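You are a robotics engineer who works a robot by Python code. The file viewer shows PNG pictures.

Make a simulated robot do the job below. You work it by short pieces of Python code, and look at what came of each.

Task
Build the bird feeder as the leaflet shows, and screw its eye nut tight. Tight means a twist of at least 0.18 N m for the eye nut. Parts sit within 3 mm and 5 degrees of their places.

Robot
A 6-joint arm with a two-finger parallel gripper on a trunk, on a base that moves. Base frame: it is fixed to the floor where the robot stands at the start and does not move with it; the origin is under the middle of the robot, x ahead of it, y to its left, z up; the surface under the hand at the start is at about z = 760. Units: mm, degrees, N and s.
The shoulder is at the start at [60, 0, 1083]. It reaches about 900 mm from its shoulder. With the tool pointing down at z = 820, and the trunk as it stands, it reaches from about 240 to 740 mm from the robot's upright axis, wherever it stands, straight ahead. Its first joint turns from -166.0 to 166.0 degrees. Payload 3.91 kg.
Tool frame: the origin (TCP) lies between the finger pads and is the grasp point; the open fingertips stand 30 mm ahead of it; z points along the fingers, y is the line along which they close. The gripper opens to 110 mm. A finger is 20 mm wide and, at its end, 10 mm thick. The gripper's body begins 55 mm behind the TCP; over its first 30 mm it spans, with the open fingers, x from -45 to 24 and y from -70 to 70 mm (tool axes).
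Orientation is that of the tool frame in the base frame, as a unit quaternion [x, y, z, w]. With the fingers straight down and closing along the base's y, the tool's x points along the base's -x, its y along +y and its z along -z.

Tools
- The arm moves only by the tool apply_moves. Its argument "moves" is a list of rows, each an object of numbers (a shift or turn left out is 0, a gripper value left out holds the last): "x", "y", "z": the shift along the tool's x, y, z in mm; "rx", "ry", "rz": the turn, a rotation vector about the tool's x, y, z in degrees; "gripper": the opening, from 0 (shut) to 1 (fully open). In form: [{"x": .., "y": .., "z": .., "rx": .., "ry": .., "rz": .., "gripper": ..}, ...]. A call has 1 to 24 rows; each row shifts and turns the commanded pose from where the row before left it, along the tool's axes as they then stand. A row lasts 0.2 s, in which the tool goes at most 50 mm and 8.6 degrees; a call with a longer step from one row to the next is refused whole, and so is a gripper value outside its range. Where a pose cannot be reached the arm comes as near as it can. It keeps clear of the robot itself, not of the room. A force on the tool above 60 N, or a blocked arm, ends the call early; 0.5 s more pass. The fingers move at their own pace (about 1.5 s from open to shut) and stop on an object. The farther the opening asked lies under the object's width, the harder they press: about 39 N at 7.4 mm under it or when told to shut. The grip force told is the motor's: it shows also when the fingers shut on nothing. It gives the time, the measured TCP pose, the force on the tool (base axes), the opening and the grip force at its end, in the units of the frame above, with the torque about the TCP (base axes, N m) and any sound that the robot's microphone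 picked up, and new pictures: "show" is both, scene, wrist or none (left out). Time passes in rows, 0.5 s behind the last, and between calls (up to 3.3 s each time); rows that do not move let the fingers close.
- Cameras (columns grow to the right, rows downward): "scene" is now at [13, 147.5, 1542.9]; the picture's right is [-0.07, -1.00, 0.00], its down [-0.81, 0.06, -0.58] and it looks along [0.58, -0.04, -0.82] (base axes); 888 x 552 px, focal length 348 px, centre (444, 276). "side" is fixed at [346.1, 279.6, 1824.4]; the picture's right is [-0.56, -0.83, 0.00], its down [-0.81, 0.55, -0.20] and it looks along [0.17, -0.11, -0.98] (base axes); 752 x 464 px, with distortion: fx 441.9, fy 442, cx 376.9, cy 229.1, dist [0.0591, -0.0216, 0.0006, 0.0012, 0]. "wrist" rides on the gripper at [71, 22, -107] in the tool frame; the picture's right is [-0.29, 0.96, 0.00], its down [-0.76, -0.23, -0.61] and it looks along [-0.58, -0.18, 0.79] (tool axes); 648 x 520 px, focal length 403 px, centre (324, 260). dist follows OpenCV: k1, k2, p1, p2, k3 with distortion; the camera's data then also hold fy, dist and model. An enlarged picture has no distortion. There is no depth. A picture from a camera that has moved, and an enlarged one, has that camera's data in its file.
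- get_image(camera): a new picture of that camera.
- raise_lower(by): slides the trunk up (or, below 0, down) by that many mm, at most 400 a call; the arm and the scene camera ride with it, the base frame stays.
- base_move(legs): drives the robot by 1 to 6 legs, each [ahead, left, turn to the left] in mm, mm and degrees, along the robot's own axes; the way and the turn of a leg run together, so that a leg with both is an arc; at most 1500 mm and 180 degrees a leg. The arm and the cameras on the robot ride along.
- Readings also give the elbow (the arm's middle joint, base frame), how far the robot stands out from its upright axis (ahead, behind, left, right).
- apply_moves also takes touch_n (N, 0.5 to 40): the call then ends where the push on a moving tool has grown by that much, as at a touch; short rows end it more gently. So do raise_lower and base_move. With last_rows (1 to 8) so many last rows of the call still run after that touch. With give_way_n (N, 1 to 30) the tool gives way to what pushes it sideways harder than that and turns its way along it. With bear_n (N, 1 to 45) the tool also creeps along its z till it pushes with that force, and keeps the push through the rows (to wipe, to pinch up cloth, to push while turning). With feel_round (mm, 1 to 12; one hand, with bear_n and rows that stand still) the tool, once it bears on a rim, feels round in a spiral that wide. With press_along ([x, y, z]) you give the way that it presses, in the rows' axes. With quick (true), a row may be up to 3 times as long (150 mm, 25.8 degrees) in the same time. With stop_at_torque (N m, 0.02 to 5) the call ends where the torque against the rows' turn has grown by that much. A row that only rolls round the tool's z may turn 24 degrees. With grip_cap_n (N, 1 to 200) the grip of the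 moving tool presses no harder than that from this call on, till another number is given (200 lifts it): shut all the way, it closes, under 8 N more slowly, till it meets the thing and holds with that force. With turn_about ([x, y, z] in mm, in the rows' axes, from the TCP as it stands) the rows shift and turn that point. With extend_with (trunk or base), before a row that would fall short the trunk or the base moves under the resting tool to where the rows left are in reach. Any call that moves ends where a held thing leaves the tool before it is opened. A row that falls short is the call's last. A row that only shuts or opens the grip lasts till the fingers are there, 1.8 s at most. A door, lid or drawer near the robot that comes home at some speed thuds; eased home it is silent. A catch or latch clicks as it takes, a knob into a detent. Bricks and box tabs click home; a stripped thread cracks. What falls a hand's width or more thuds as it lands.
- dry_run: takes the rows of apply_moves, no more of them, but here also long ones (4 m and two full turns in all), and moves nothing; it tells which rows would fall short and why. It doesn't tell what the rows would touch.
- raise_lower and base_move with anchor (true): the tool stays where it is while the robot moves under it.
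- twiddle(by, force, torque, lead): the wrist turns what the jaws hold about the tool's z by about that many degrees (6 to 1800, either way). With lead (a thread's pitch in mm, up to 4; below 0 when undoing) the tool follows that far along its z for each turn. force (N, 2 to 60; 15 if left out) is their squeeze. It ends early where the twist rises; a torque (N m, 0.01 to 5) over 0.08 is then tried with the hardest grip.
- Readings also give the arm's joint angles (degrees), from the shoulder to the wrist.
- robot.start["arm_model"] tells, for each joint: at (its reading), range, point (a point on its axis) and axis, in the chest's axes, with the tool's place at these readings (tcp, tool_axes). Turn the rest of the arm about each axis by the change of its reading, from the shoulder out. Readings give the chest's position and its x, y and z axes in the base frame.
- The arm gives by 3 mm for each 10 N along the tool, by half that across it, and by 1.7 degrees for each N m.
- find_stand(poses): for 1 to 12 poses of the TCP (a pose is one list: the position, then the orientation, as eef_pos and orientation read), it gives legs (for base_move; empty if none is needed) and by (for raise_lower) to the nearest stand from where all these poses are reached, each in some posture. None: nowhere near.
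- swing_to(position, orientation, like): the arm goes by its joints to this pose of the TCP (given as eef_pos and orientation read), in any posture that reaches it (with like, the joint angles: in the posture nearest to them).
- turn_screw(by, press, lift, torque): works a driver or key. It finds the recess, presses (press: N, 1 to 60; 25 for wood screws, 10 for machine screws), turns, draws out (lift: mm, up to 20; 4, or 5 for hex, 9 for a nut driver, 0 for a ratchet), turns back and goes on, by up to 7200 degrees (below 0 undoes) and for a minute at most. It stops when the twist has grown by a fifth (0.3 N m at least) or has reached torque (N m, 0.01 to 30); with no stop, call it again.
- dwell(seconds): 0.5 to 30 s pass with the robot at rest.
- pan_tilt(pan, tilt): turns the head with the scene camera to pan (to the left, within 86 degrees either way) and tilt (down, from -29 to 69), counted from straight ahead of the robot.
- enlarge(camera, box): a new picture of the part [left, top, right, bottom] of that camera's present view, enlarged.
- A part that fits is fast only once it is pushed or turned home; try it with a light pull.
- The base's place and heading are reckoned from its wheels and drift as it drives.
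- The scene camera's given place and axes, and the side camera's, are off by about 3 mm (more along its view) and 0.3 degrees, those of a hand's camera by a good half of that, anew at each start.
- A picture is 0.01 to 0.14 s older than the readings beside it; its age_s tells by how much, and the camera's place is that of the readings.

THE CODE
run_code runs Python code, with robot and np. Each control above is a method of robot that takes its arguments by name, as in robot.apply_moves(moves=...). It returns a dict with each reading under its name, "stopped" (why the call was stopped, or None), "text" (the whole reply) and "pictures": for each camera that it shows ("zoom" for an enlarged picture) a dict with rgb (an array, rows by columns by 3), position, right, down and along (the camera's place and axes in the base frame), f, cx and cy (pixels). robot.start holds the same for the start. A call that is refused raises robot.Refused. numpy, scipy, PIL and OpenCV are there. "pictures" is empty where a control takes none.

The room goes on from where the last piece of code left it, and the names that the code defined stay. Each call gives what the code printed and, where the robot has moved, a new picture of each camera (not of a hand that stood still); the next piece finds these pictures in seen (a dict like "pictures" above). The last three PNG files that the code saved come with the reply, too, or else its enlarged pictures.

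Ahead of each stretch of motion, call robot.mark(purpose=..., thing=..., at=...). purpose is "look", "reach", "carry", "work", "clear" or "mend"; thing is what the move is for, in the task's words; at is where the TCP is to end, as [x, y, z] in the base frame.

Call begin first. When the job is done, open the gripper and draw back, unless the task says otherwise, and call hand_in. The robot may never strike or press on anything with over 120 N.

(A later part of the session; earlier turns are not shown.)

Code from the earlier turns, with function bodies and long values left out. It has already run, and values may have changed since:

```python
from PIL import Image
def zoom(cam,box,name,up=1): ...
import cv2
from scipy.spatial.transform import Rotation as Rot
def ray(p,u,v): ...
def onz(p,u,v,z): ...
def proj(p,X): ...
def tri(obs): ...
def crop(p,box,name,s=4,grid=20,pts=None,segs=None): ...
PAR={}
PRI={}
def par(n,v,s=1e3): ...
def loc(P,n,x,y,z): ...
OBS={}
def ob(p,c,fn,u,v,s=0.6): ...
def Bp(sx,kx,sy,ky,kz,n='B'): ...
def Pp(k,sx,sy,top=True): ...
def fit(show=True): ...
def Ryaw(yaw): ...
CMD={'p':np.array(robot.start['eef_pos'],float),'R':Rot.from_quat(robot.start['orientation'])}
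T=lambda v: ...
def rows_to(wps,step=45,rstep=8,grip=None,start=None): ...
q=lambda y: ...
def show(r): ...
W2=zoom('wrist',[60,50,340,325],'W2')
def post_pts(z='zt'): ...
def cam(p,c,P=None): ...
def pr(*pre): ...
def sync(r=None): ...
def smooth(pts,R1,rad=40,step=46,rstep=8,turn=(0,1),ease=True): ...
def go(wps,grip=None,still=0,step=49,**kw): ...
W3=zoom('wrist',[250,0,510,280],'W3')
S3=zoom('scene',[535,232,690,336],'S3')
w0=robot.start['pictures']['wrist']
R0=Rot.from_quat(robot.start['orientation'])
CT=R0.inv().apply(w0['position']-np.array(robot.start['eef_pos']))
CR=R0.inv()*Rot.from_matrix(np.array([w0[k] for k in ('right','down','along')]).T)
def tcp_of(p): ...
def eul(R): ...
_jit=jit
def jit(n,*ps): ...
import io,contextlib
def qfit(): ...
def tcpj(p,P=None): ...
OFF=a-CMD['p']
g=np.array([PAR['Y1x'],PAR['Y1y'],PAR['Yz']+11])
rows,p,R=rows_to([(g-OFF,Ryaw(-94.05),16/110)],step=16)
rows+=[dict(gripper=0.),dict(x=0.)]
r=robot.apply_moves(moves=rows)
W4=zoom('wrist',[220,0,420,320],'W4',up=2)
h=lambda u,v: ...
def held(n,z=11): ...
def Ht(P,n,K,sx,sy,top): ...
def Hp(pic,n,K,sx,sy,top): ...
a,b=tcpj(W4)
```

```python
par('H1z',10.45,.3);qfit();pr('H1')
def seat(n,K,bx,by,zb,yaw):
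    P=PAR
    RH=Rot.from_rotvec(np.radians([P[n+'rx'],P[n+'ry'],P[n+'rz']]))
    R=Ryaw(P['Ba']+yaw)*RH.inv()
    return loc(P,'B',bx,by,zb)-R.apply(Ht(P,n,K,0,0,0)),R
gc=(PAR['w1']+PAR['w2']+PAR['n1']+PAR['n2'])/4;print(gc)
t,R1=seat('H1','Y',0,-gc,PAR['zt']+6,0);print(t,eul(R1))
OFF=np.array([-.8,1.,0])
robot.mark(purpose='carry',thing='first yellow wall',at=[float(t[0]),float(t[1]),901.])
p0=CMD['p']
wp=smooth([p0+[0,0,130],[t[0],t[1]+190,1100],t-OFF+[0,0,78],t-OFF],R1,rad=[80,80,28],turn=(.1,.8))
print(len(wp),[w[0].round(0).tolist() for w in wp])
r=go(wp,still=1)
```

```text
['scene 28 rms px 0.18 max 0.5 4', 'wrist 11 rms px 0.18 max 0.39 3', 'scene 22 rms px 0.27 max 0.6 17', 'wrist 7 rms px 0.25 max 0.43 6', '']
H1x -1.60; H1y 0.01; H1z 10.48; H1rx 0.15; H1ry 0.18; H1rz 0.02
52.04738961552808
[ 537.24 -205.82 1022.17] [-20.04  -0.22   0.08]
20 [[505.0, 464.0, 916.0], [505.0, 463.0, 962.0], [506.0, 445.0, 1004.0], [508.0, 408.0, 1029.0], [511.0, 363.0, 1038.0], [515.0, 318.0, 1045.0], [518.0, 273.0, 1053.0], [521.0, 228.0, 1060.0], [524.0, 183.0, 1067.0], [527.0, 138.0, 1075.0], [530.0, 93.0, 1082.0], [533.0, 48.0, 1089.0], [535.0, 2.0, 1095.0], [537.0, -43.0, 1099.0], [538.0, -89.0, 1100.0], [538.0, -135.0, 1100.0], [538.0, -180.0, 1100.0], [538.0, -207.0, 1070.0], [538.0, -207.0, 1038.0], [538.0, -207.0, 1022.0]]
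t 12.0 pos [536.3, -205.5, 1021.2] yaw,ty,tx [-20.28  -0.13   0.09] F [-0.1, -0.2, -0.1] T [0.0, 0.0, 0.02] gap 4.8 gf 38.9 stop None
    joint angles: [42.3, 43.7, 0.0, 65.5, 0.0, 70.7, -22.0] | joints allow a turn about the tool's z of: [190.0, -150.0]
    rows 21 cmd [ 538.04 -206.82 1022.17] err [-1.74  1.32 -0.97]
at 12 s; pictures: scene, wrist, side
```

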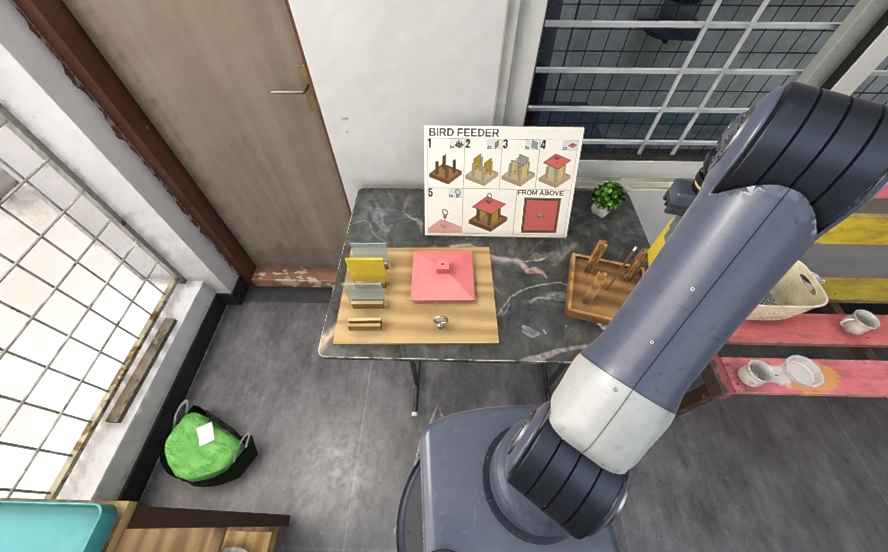

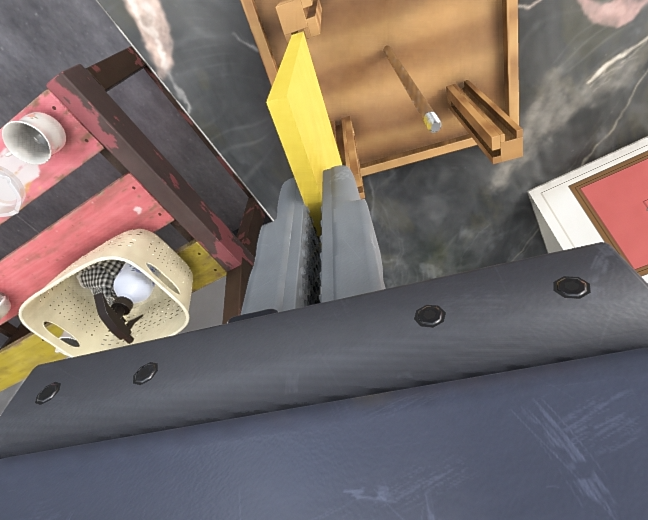

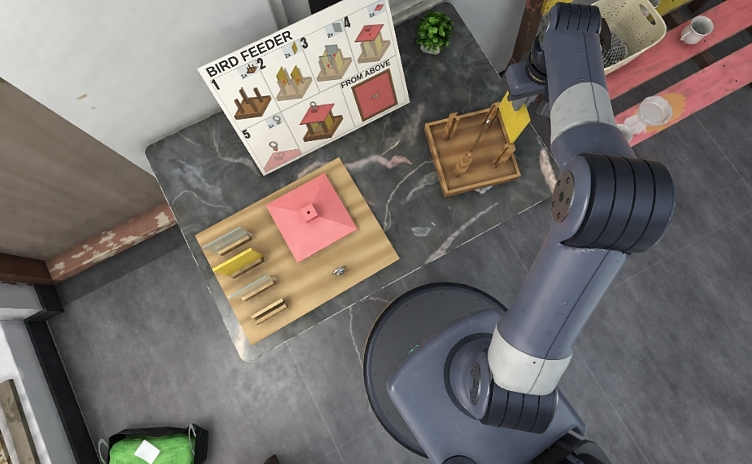

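```python
W5=zoom('wrist',[240,0,375,108],'W5');W5b=zoom('wrist',[405,70,540,178],'W5b')
D5=zoom('side',[445,85,565,160],'D5');S5=zoom('scene',[570,205,718,297],'S5')
jit('w5',W5,W5b);jit('s5',S5)
def groove_pts():
    L=post_pts()+[(0,0,0,0,'zrod')]
    for sx in (1,-1):
        for sy in (1,-1):
            L+=[(sx,a,sy,b,'zt') for a in ('pi','pg') for b in ('w1','w2')]+[(sx,b,sy,a,'zt') for a in ('pi','pg') for b in ('n1','n2')]
    return [Bp(*a)(PAR) for a in L]
def held_pts(pic,n,K): return [Hp(pic,n,K,sx,sy,t)(PAR) for sx in (1,-1) for sy in (1,-1) for t in (0,1)]
pp=np.array(groove_pts()+held_pts(W5,'H1','Y'))
def multi(items,name):
    ims=[Image.open(i+'.png') for i in items]
    o=Image.new('RGB',(sum(i.width for i in ims),max(i.height for i in ims)));x=0
    for i in ims:o.paste(i,(x,0));x+=i.width
    o.save(name+'.png')
crop(W5,[100,0,420,520],'c1',s=2.5,pts=proj(cam(W5,'wrist'),pp))
crop(W5b,[80,180,600,480],'c2',s=2.5,pts=proj(cam(W5b,'wrist'),pp))
crop(D5,[230,0,560,459],'c3',s=3,pts=proj(cam(D5,'side'),pp))
```

```text
W5 4.80 times; it has an f, cx and cy of its own (520, 648, 3) 1933.4 403.2 1248.0
W5b 4.80 times; it has an f, cx and cy of its own (520, 648, 3) 1933.4 -388.8 912.8
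D5 6.14 times; it has an f, cx and cy of its own (459, 752, 3) 2711.3 -401.4 878.0
S5 6.00 times; it has an f, cx and cy of its own (552, 888, 3) 2090.2 -756.0 426.0
at 12 s; pictures: c1.png, c2.png, c3.png
```

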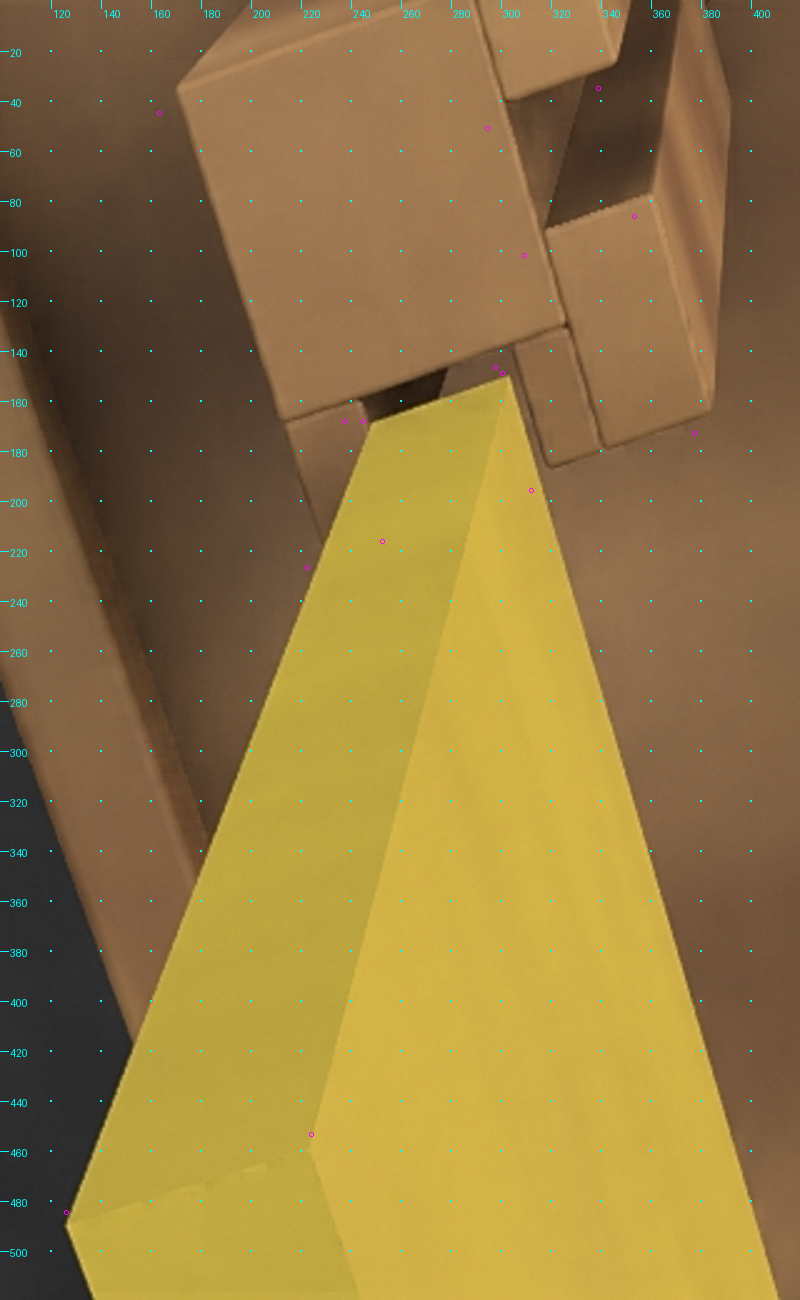

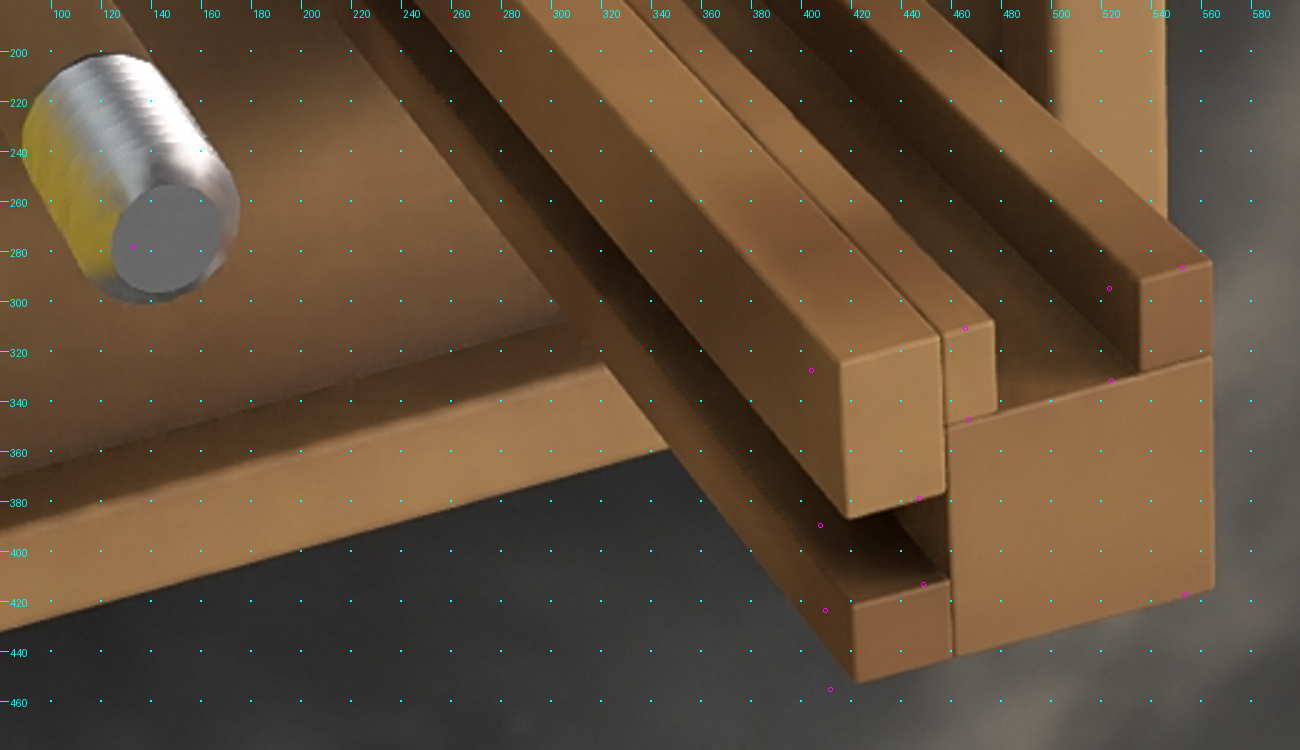

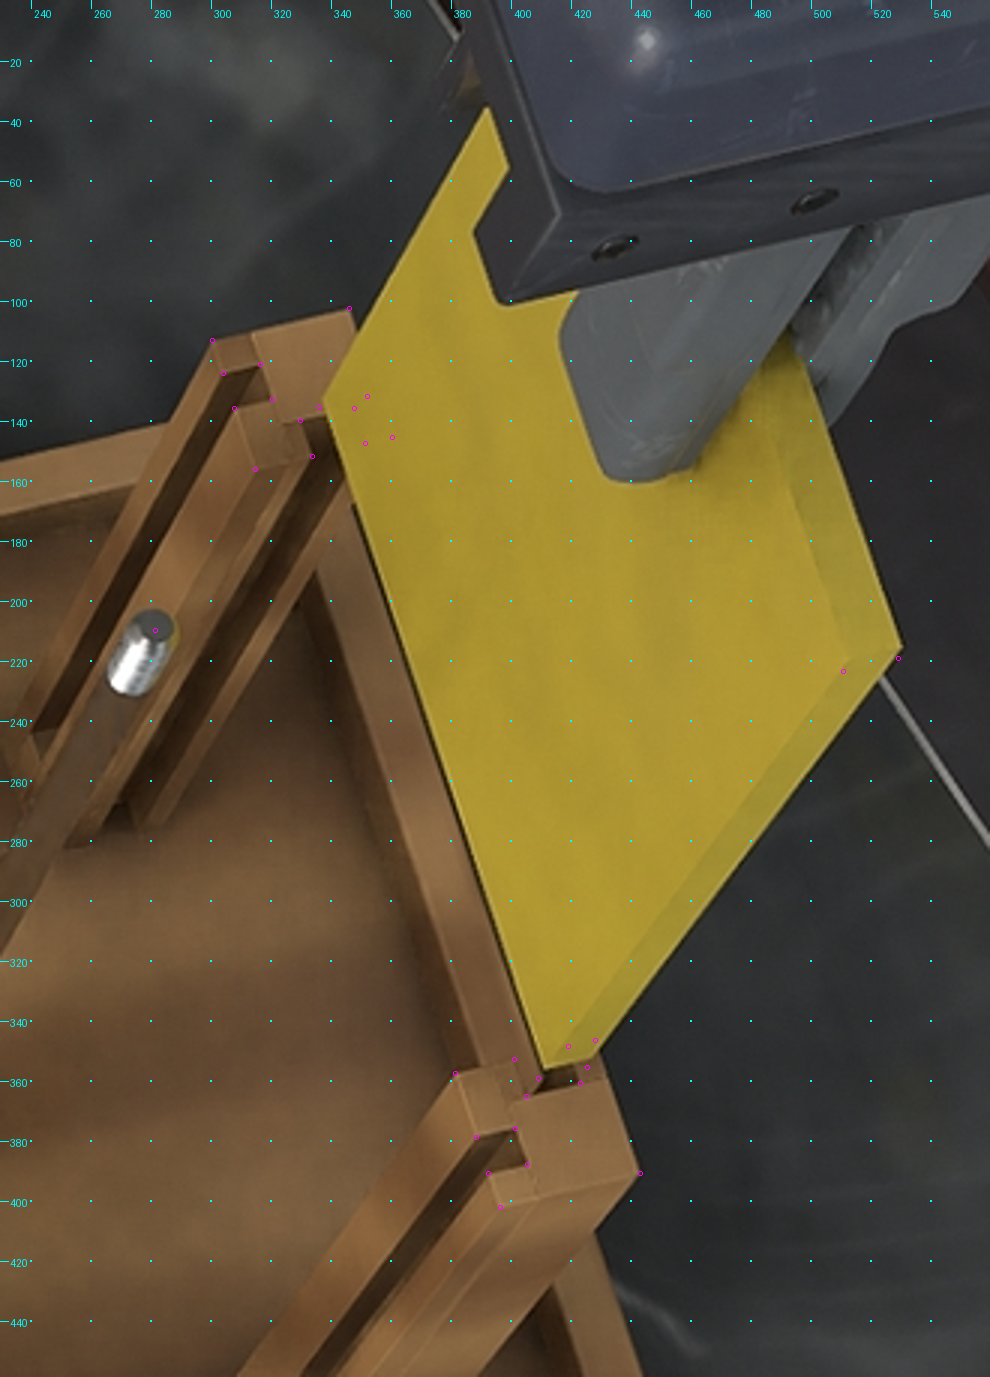

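```python
_proj=proj;_ray=ray
def proj(p,X): return _proj(p,X)-.5
def ray(p,u,v): return _ray(p,u+.5,v+.5)
for a,u,v in [((-1,'po',-1,'po','zt'),170,35),((-1,'pi',-1,'pi','zt'),384.5,163.5),((-1,'pi',-1,'w2','zt'),319,186.5),((-1,'pg',-1,'w2','zt'),304.5,137),((-1,'pg',-1,'w1','zt'),244,158.5),((-1,'n1',-1,'pi','zt'),346.5,24.8),((-1,'n2',-1,'pi','zt'),360.5,76.5),((-1,'n1',-1,'pg','zt'),302,40.5),((-1,'n2',-1,'pg','zt'),316.8,91.5)]: ob(W5,'wrist',Bp(*a),u,v,.9)
for a,u,v in [((1,'pi',1,'pi','zt'),415.5,324.5),((1,'po',1,'pi','zt'),422.5,452.5),((1,'po',1,'po','zt'),565.5,414.5),((1,'pi',1,'po','zt'),564.5,283.5),((1,'pi',1,'w1','zt'),535.5,291.5),((1,'pi',1,'w2','zt'),477,307.3),((1,'n2',1,'pi','zt'),418.5,387),((1,'n1',1,'pi','zt'),420.5,421.3),((0,0,0,0,'zrod'),146,274.8)]: ob(W5b,'wrist',Bp(*a),u,v,.9)
for c,u in [((1,-1,1),(125.5,489.5)),((1,1,1),(223.5,458.5)),((1,-1,0),(247.5,168.5)),((1,1,0),(303.5,149.5))]: ob(W5,'wrist',Hp(W5,'H1','Y',*c),*u,.9)
for c,u in [((1,-1,1),(530.7,215.5)),((1,1,0),(411,356)),((1,-1,0),(427.5,352)),((-1,1,0),(337,132.7))]: ob(D5,'side',Hp(W5,'H1','Y',*c),*u)
for a,u,v in [((1,'po',-1,'pi','zt'),300.5,113),((1,'po',-1,'po','zt'),346,102.3),((-1,'pi',-1,'pi','zt'),381.3,357.3),((-1,'po',-1,'po','zt'),443,390.7),((-1,'po',-1,'pi','zt'),396.3,402),((0,0,0,0,'zrod'),281.5,208.7)]: ob(D5,'side',Bp(*a),u,v)
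# the wall may have settled in the pads: drop the earlier in-hand points
OBS[id(W4)][2]=OBS[id(W4)][2][:3]
PRI['H1ry']=(0.2,.5);PRI['H1z']=(10.45,.6);PRI['H1rx']=(0,.2)
qfit();pr('wrist','H1','Yz','Yt','z','B','p','w1','w2','n')
def tolocal(X):
    a=np.radians(PAR['Ba']);c,s=np.cos(a),np.sin(a);d=np.array(X)-[PAR['Bx'],PAR['By'],PAR['zt']]
    return np.array([c*d[0]+s*d[1],-s*d[0]+c*d[1],d[2]])
def report(pic,n,K):
    for sx in (1,-1):
        print('end',sx,'bottom',tolocal(Hp(pic,n,K,sx,0,0)(PAR)),'top',tolocal(Hp(pic,n,K,sx,0,1)(PAR)))
    a,b=tcpj(pic);print('tcp',a,eul(b),'raw',tcp_of(pic)[0],eul(tcp_of(pic)[1]),'off',a-CMD['p'],eul(CMD['R']))
report(W5,'H1','Y')
```

```text
['wrist 3 rms px 0.2 max 0.29 2', 'wrist 13 rms px 0.25 max 0.45 1', 'wrist 9 rms px 0.31 max 0.92 8', 'side 10 rms px 0.21 max 0.44 2', '']
wrist_t0 0.35; wrist_r0 0.01; wrist_t1 -0.49; wrist_r1 -0.02; wrist_t2 -0.01; wrist_r2 -0.10; Bx 556.45; By -157.12; Ba -20.06; po 58.95; pi 41.09; pg 45.99; zt 892.34; zf 778.02; zr 787.08; zrod 952.10; w1 55.46; w2 48.54; n1 54.44; n2 49.61; pw 45.32; Yt 3.06; Yz 879.77; z0 767.61; ze 777.64; zk 822.67; zkb 802.92; H1x -1.59; H1y 0.03; H1z 10.31; H1rx 0.07; H1ry 0.17; H1rz -0.02
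end 1 bottom [-45.93 -51.43   7.99] top [-45.97 -51.14 120.15]
end -1 bottom [ 44.71 -51.84   8.03] top [ 44.66 -51.55 120.19]
tcp [ 536.69 -204.58 1022.82] [-20.34  -0.15  -0.14] raw [ 536.5  -204.15 1023.52] [-20.4   -0.15  -0.08] off [-1.34  2.24  0.65] [-20.04  -0.22   0.08]
at 12 s; pictures: none, as the robot has not moved
```

```python
def corr_to(pic,t,R1):
    """command pose that moves the true TCP (from pic) to t,R1"""
    a,b=tcpj(pic)
    return CMD['p']+(t-a),(R1*b.inv())*CMD['R']
gc=(PAR['w1']+PAR['w2']+PAR['n1']+PAR['n2'])/4
t,R1=seat('H1','Y',0,-gc,PAR['zt']+2.2,0)
c=corr_to(W5,t,R1)
r=go([c],still=1)
W6=zoom('wrist',[240,0,375,108],'W6');W6b=zoom('wrist',[405,70,540,178],'W6b')
D6=zoom('side',[445,85,565,160],'D6')
jit('w6',W6,W6b)
pp=np.array(groove_pts()+held_pts(W6,'H1','Y'))
crop(W6,[100,0,420,520],'c1',s=2.5,pts=proj(cam(W6,'wrist'),pp))
crop(W6b,[80,180,600,480],'c2',s=2.5,pts=proj(cam(W6b,'wrist'),pp))
crop(D6,[230,0,560,459],'c3',s=3,pts=proj(cam(D6,'side'),pp))
```

```text
t 12.5 pos [537.1, -205.3, 1015.4] yaw,ty,tx [-19.7   -0.1    0.56] F [0.7, -0.7, -1.4] T [0.03, 0.04, 0.01] gap 4.8 gf 38.9 stop None
    joint angles: [42.5, 44.4, 0.0, 65.3, 0.4, 70.5, -22.8] | joints allow a turn about the tool's z of: [190.0, -150.0]
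    rows 2 cmd [ 538.42 -207.7  1016.36] err [-1.32  2.4  -0.96]
W6 4.80 times; it has an f, cx and cy of its own (520, 648, 3) 1933.4 403.2 1248.0
W6b 4.80 times; it has an f, cx and cy of its own (520, 648, 3) 1933.4 -388.8 912.8
D6 6.14 times; it has an f, cx and cy of its own (459, 752, 3) 2711.3 -401.4 878.0
at 13 s; pictures: scene, wrist, side, c1.png, c2.png, c3.png
```

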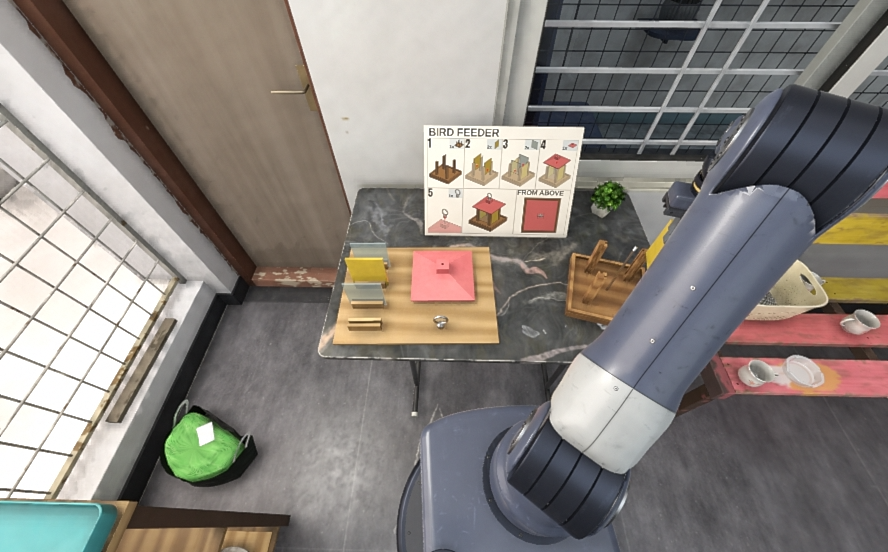

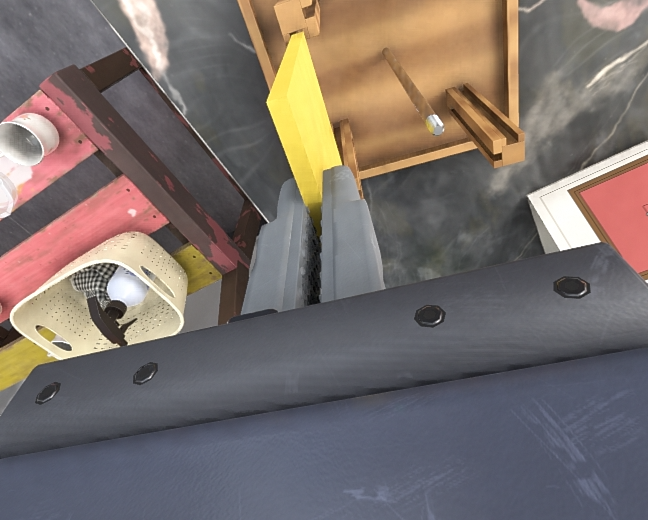

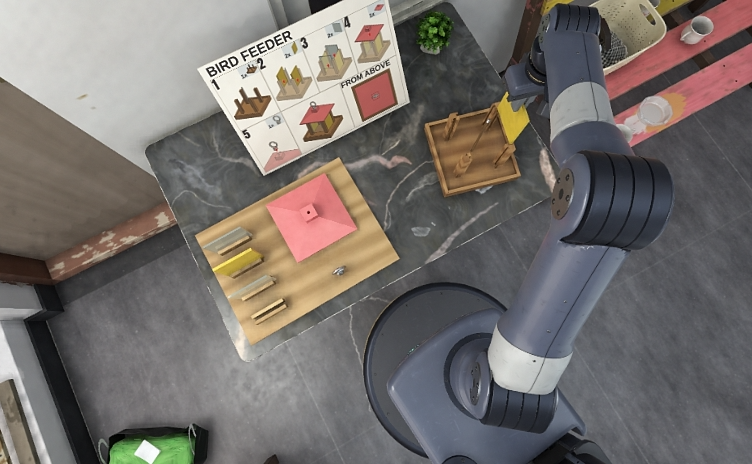

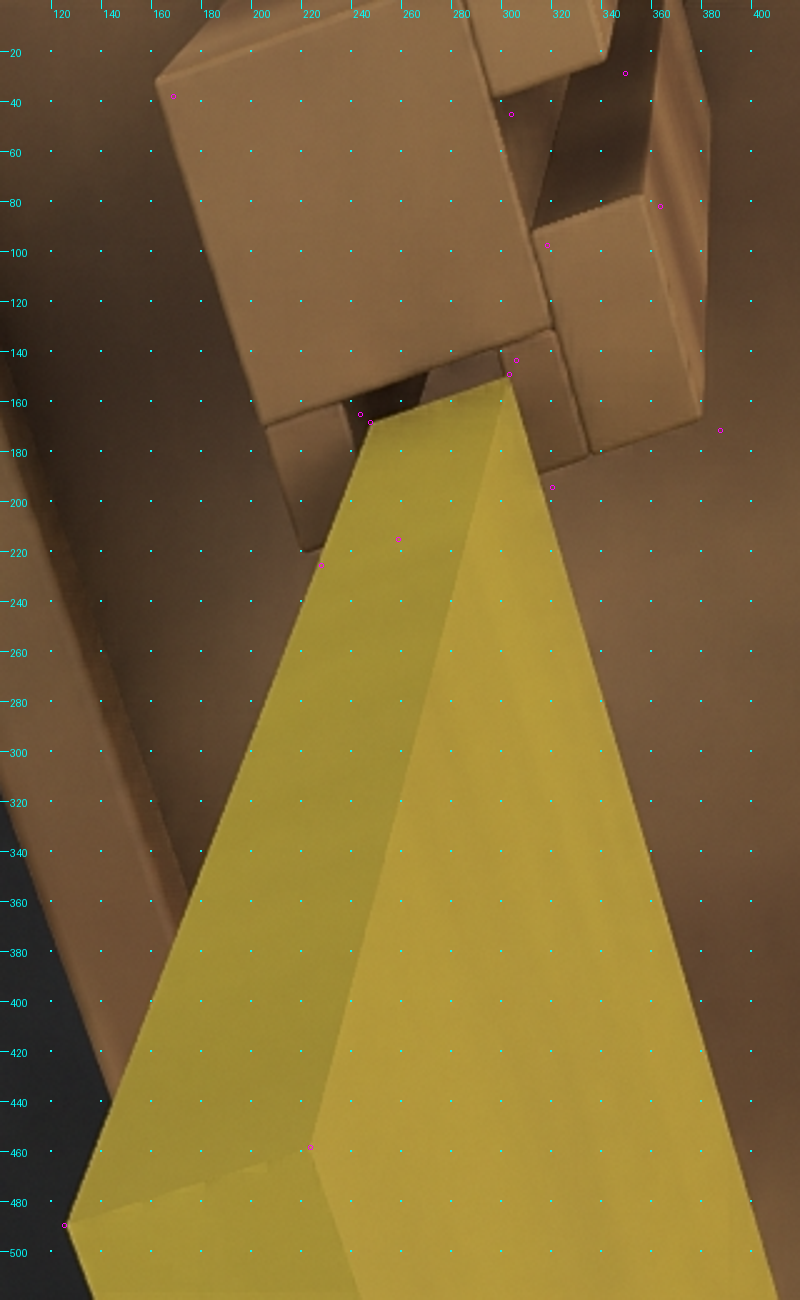

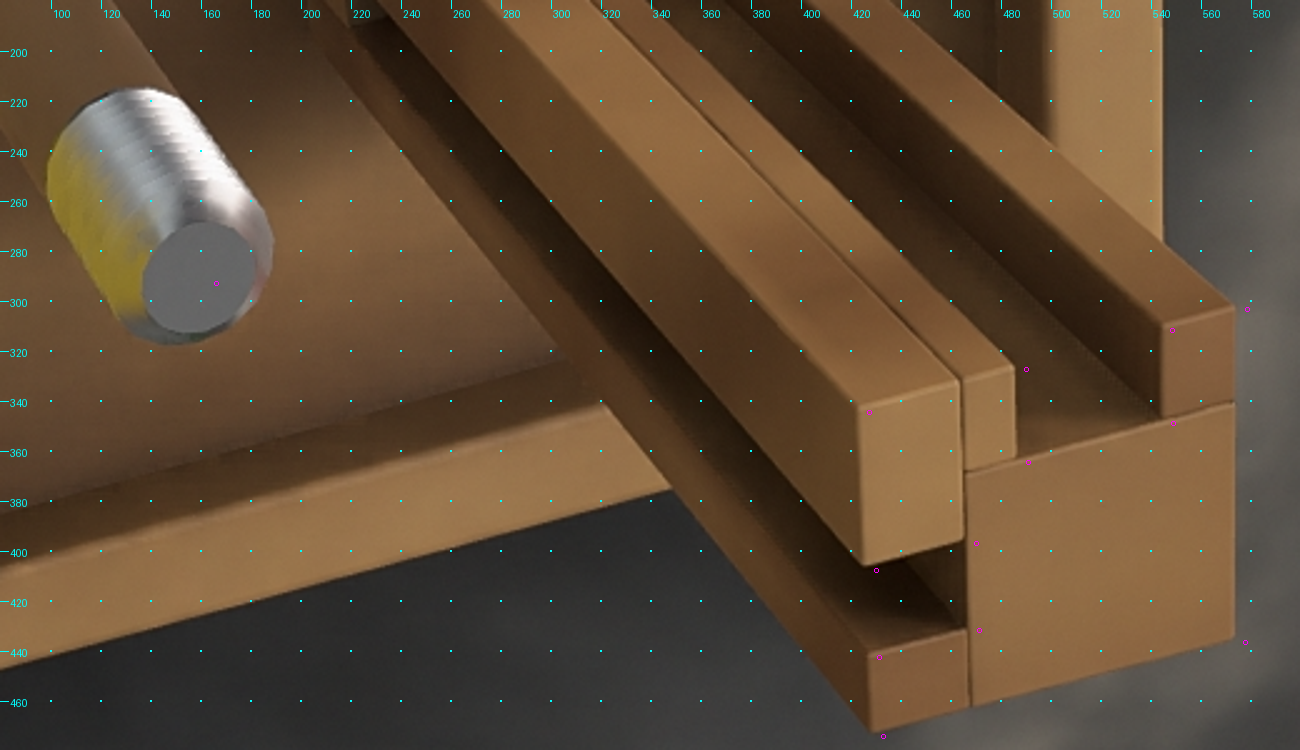

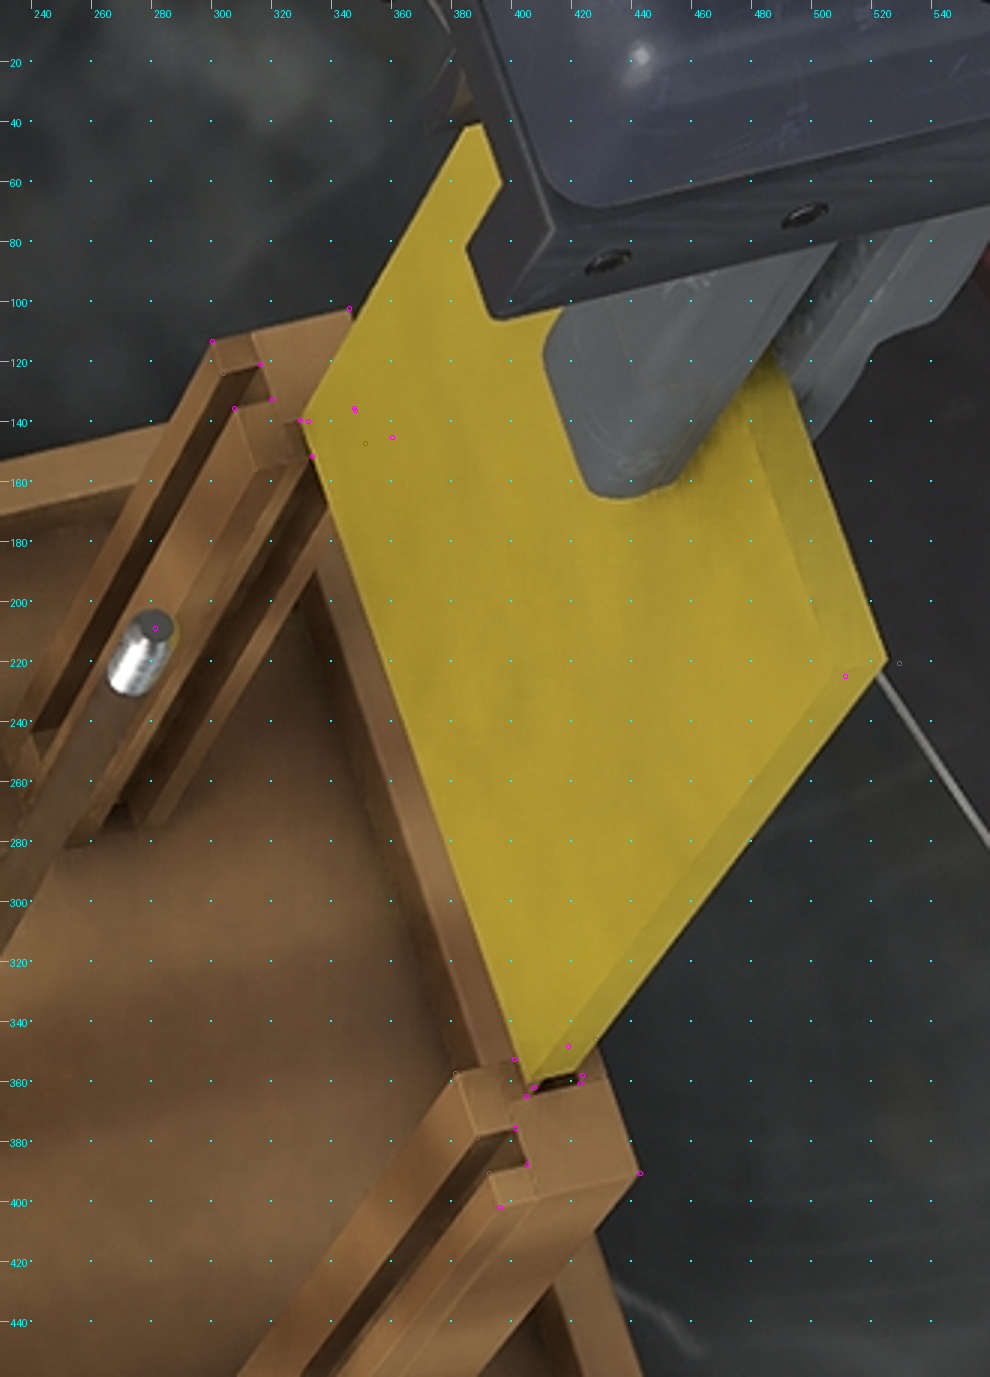

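```python
def track(p0,p1,c,n=None,hw=9,srch=22,minq=.9):
    """carry the static observations of picture p0 over to p1"""
    g0=cv2.cvtColor(p0['rgb'],cv2.COLOR_RGB2GRAY).astype(np.float32);g1=cv2.cvtColor(p1['rgb'],cv2.COLOR_RGB2GRAY).astype(np.float32)
    out=[]
    for fn,u,v,s in OBS[id(p0)][2][:n]:
        uv=proj(cam(p1,c),fn(PAR))[0]
        if not(0<uv[0]<g1.shape[1] and 0<uv[1]<g1.shape[0]): continue
        T=cv2.getRectSubPix(g0,(2*hw+1,2*hw+1),(float(u),float(v)));I=cv2.getRectSubPix(g1,(2*(hw+srch)+1,)*2,(float(round(uv[0])),float(round(uv[1]))))
        m=cv2.matchTemplate(I,T,cv2.TM_CCOEFF_NORMED);j,i=np.unravel_index(m.argmax(),m.shape)
        if m.max()<minq or min(i,j)==0 or max(i,j)==2*srch: out.append(None);continue
        sub=lambda a,b,c_:(a-c_)/(2*(a-2*b+c_))
        U=round(uv[0])+i-srch+sub(*m[j,i-1:i+2]);V=round(uv[1])+j-srch+sub(*m[j-1:j+2,i])
        ob(p1,c,fn,U,V,s);out.append((round(float(U-uv[0]),1),round(float(V-uv[1]),1)))
    print(out)
track(W5,W6,'wrist',9);track(W5b,W6b,'wrist',8)
ob(W6b,'wrist',Bp(0,0,0,0,'zrod'),158.8,290.3,.9)
for c,u in [((1,-1,1),(525.7,219.7)),((1,1,0),(405.7,360.3)),((1,-1,0),(422,356.3)),((-1,1,0),(330.3,139))]: ob(D6,'side',Hp(W6,'H1','Y',*c),*u)
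qfit();report(W6,'H1','Y');pr('w1','w2','pg','pw','Yt')
```

```text
[(-7.5, -6.1), (-7.5, -5.7), (4.3, 13.4), (-7.4, -6.0), (-7.5, -5.5), (-7.8, -5.3), (-7.8, -5.1), (-7.3, -5.8), (-7.0, -6.0)]
[(-4.8, -2.1), (-4.0, -2.0), (-4.4, -1.8), None, (-4.5, -2.1), (-4.9, -2.4), (-5.1, -1.9), (-5.0, -1.6)]
['side 10 rms px 0.18 max 0.38 3', 'wrist 9 rms px 5.08 max 18.38 2', 'wrist 8 rms px 0.27 max 0.73 1', 'side 4 rms px 0.35 max 0.61 0', '']
end 1 bottom [-45.23 -51.35   2.37] top [-44.87 -52.05 114.47]
end -1 bottom [ 45.46 -51.     2.08] top [ 45.81 -51.7  114.18]
tcp [ 537.27 -205.84 1016.91] [-19.89  -0.14   0.43] raw [ 536.74 -206.04 1017.07] [-19.93  -0.13   0.48] off [-1.15  1.86  0.55] [-19.78  -0.24   0.23]
pg 46.02; w1 55.49; w2 48.54; pw 45.34; Yt 3.06
at 13 s; pictures: none, as the robot has not moved
```

```python
del OBS[id(W6)][2][2]
def lvec(x,y,z): return loc(PAR,'B',x,y,z)-[PAR['Bx'],PAR['By'],0]
r=go([(CMD['p']+lvec(-.1,-.85,-1.0),CMD['R'])],still=1)
W7=zoom('wrist',[240,0,375,108],'W7');W7b=zoom('wrist',[405,70,540,178],'W7b')
D7=zoom('side',[445,85,565,160],'D7')
jit('w7',W7,W7b)
track(W6,W7,'wrist',8);track(W6b,W7b,'wrist',7)
qfit();report(W7,'H1','Y')
pp=np.array(groove_pts()+held_pts(W7,'H1','Y'))
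crop(W7,[100,0,420,300],'c1',s=2.5,pts=proj(cam(W7,'wrist'),pp))
crop(D7,[280,80,460,420],'c2',s=3,pts=proj(cam(D7,'side'),pp))
multi(['c1','c2'],'c3')
```

```text
t 13.0 pos [536.6, -206.9, 1015.3] yaw,ty,tx [-19.7   -0.1    0.56] F [0.8, -0.8, 0.1] T [0.0, -0.01, -0.02] gap 4.8 gf 39.0 stop None
    joint angles: [42.5, 44.5, 0.0, 65.3, 0.4, 70.4, -22.8] | joints allow a turn about the tool's z of: [190.0, -150.0]
    rows 2 cmd [ 538.03 -208.46 1015.36] err [-1.43  1.56 -0.06]
W7 4.80 times; it has an f, cx and cy of its own (520, 648, 3) 1933.4 403.2 1248.0
W7b 4.80 times; it has an f, cx and cy of its own (520, 648, 3) 1933.4 -388.8 912.8
D7 6.14 times; it has an f, cx and cy of its own (459, 752, 3) 2711.3 -401.4 878.0
[(-1.8, 13.3), (-3.8, 11.5), (-3.2, 11.6), (-3.8, 11.5), (-4.0, 14.3), (-4.3, 13.6), (-2.7, 13.3), (-2.8, 12.2)]
[(-9.0, 8.6), (-8.0, 7.1), (-9.7, 8.0), (-9.7, 8.9), (-9.3, 9.0), (-9.1, 7.9), (-8.8, 8.0)]
['wrist 8 rms px 0.3 max 0.76 1', 'side 4 rms px 0.34 max 0.56 2', 'wrist 8 rms px 0.46 max 0.76 3', 'wrist 7 rms px 0.26 max 0.63 1', '']
end 1 bottom [-45.42 -51.76   1.51] top [-44.98 -52.67 113.68]
end -1 bottom [ 45.3  -51.36   1.16] top [ 45.74 -52.27 113.33]
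tcp [ 537.16 -206.64 1015.84] [-19.87  -0.15   0.54] raw [ 537.61 -207.32 1015.3 ] [-19.93  -0.17   0.49] off [-0.87  1.82  0.49] [-19.78  -0.24   0.23]
at 13 s; pictures: scene, wrist, side, c1.png, c2.png, c3.png
```

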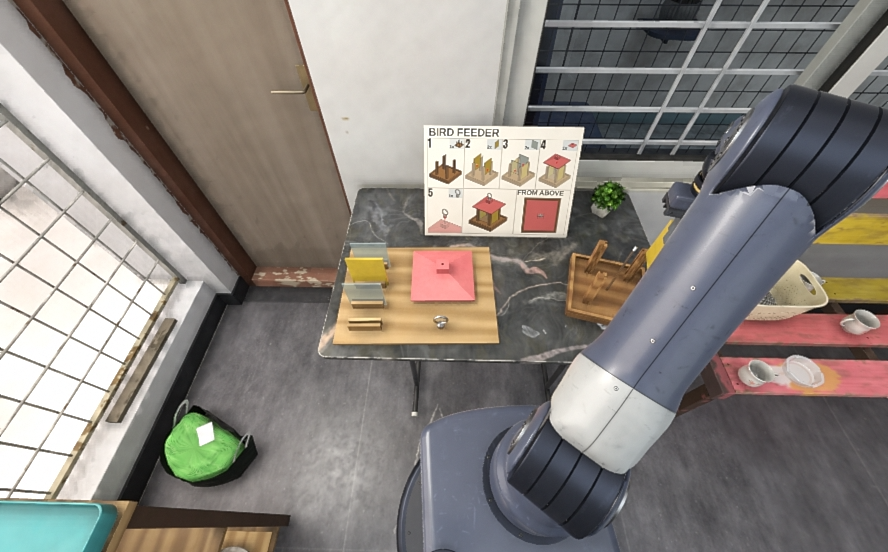

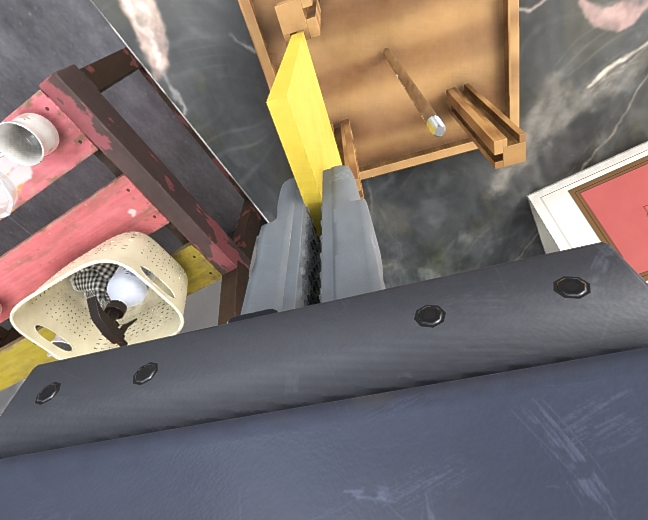

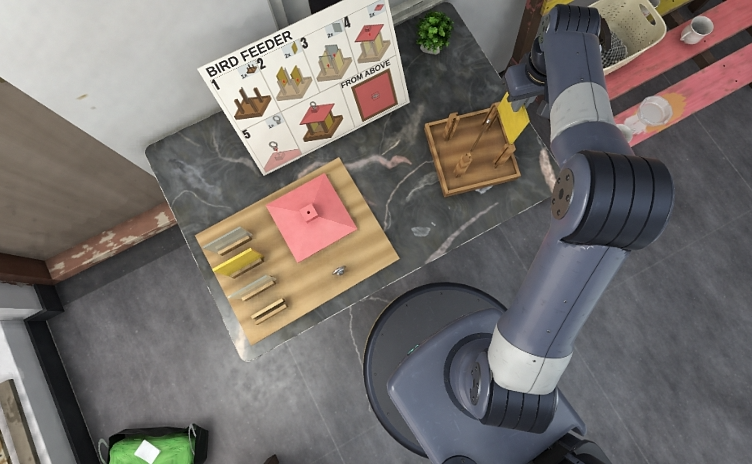

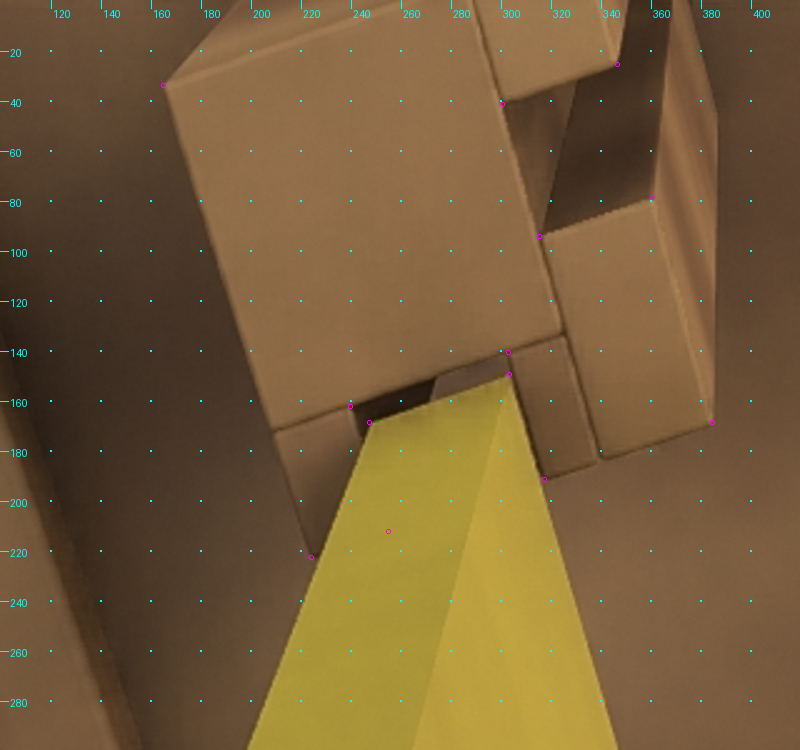

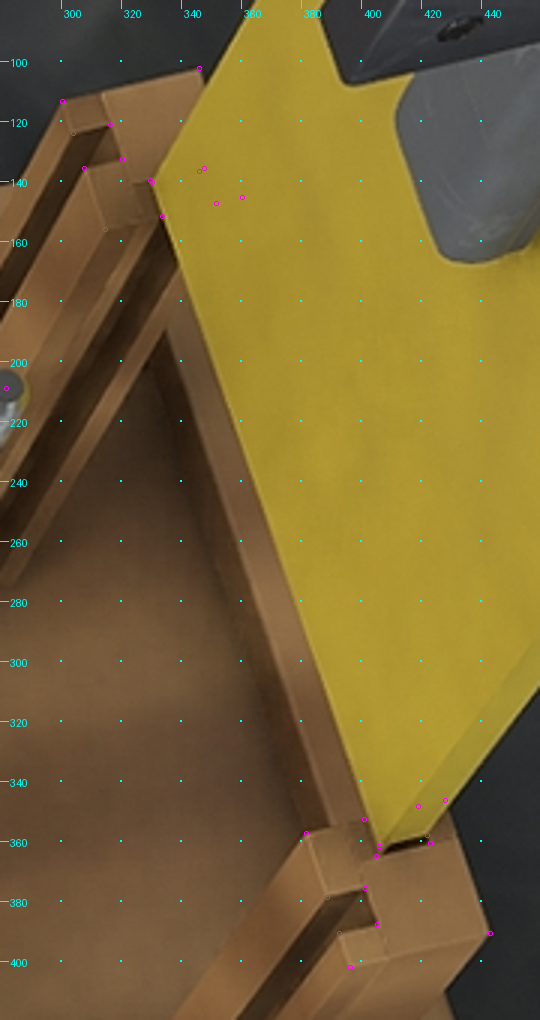

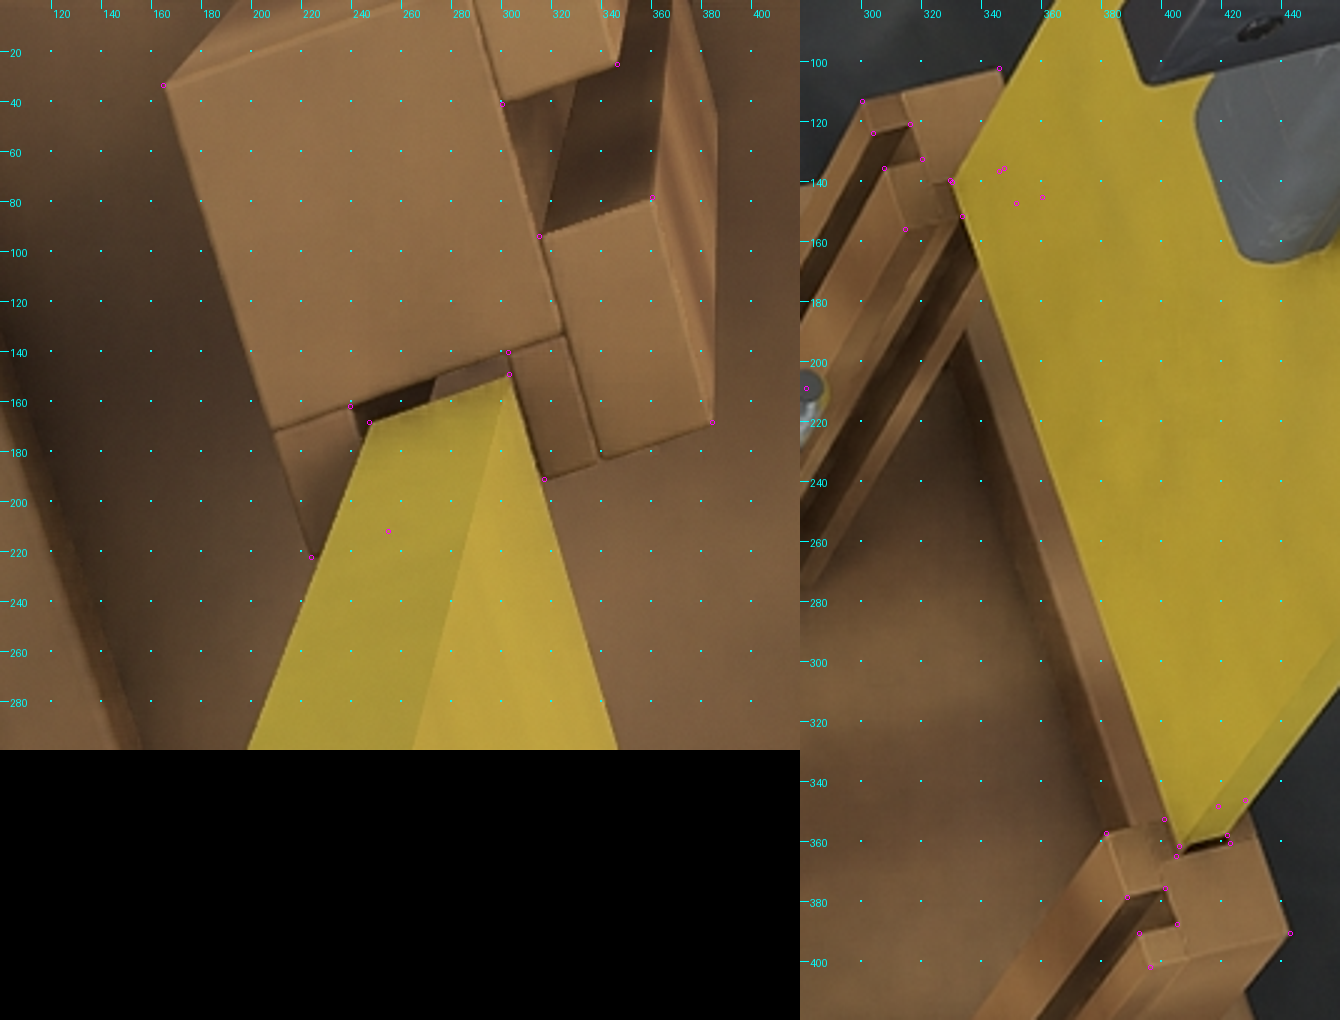

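```python
robot.mark(purpose='carry',thing='first yellow wall',at=[537.,-206.,901.])
p0=CMD['p']
r=go([(p0+lvec(0,-.38,-.3),CMD['R']),(p0+lvec(0,-.4,-2.5),CMD['R']),(p0+lvec(0,-.4,-6),CMD['R']),(p0+lvec(0,-.4,-12),CMD['R'])],touch_n=4)
W8=zoom('wrist',[240,0,375,108],'W8');W8b=zoom('wrist',[405,70,540,178],'W8b')
jit('w8',W8,W8b)
track(W6,W8,'wrist',8);track(W6b,W8b,'wrist',7)
qfit();report(W8,'H1','Y')
pp=np.array(groove_pts()+held_pts(W8,'H1','Y'))
crop(W8,[100,0,420,300],'c1',s=2.5,pts=proj(cam(W8,'wrist'),pp))
```

```text
t 14.2 pos [536.4, -206.7, 1003.1] yaw,ty,tx [-19.7   -0.19   0.43] F [0.4, 0.2, -0.6] T [-0.02, -0.07, 0.0] gap 4.8 gf 38.9 stop None
    joint angles: [42.7, 45.2, 0.0, 66.3, 0.5, 68.7, -23.0] | joints allow a turn about the tool's z of: [190.0, -150.0]
    rows 4 cmd [ 537.89 -208.84 1003.36] err [-1.49  2.14 -0.26]
W8 4.80 times; it has an f, cx and cy of its own (520, 648, 3) 1933.4 403.2 1248.0
W8b 4.80 times; it has an f, cx and cy of its own (520, 648, 3) 1933.4 -388.8 912.8
[(-1.2, -5.9), (-1.0, -5.6), None, None, (-1.8, -5.5), (-2.0, -4.9), (-1.3, -5.7), (-1.1, -5.8)]
[(-0.1, -3.2), (0.5, -3.0), (0.2, -3.5), (-0.1, -3.7), (-0.2, -3.2), (-0.0, -2.8)]
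['wrist 8 rms px 0.46 max 0.75 3', 'wrist 7 rms px 0.26 max 0.62 1', 'wrist 6 rms px 0.39 max 0.71 3', 'wrist 6 rms px 0.2 max 0.36 1', '']
end 1 bottom [-46.1  -52.43 -10.38] top [-45.87 -53.22 101.78]
end -1 bottom [ 44.62 -52.02 -10.56] top [ 44.84 -52.81 101.6 ]
tcp [ 535.99 -206.81 1004.04] [-19.87  -0.23   0.45] raw [ 535.65 -206.71 1004.08] [-19.88  -0.23   0.46] off [-1.91  2.03  0.69] [-19.78  -0.24   0.23]
at 14 s; pictures: scene, wrist, side, W8.png, W8b.png, c1.png
```

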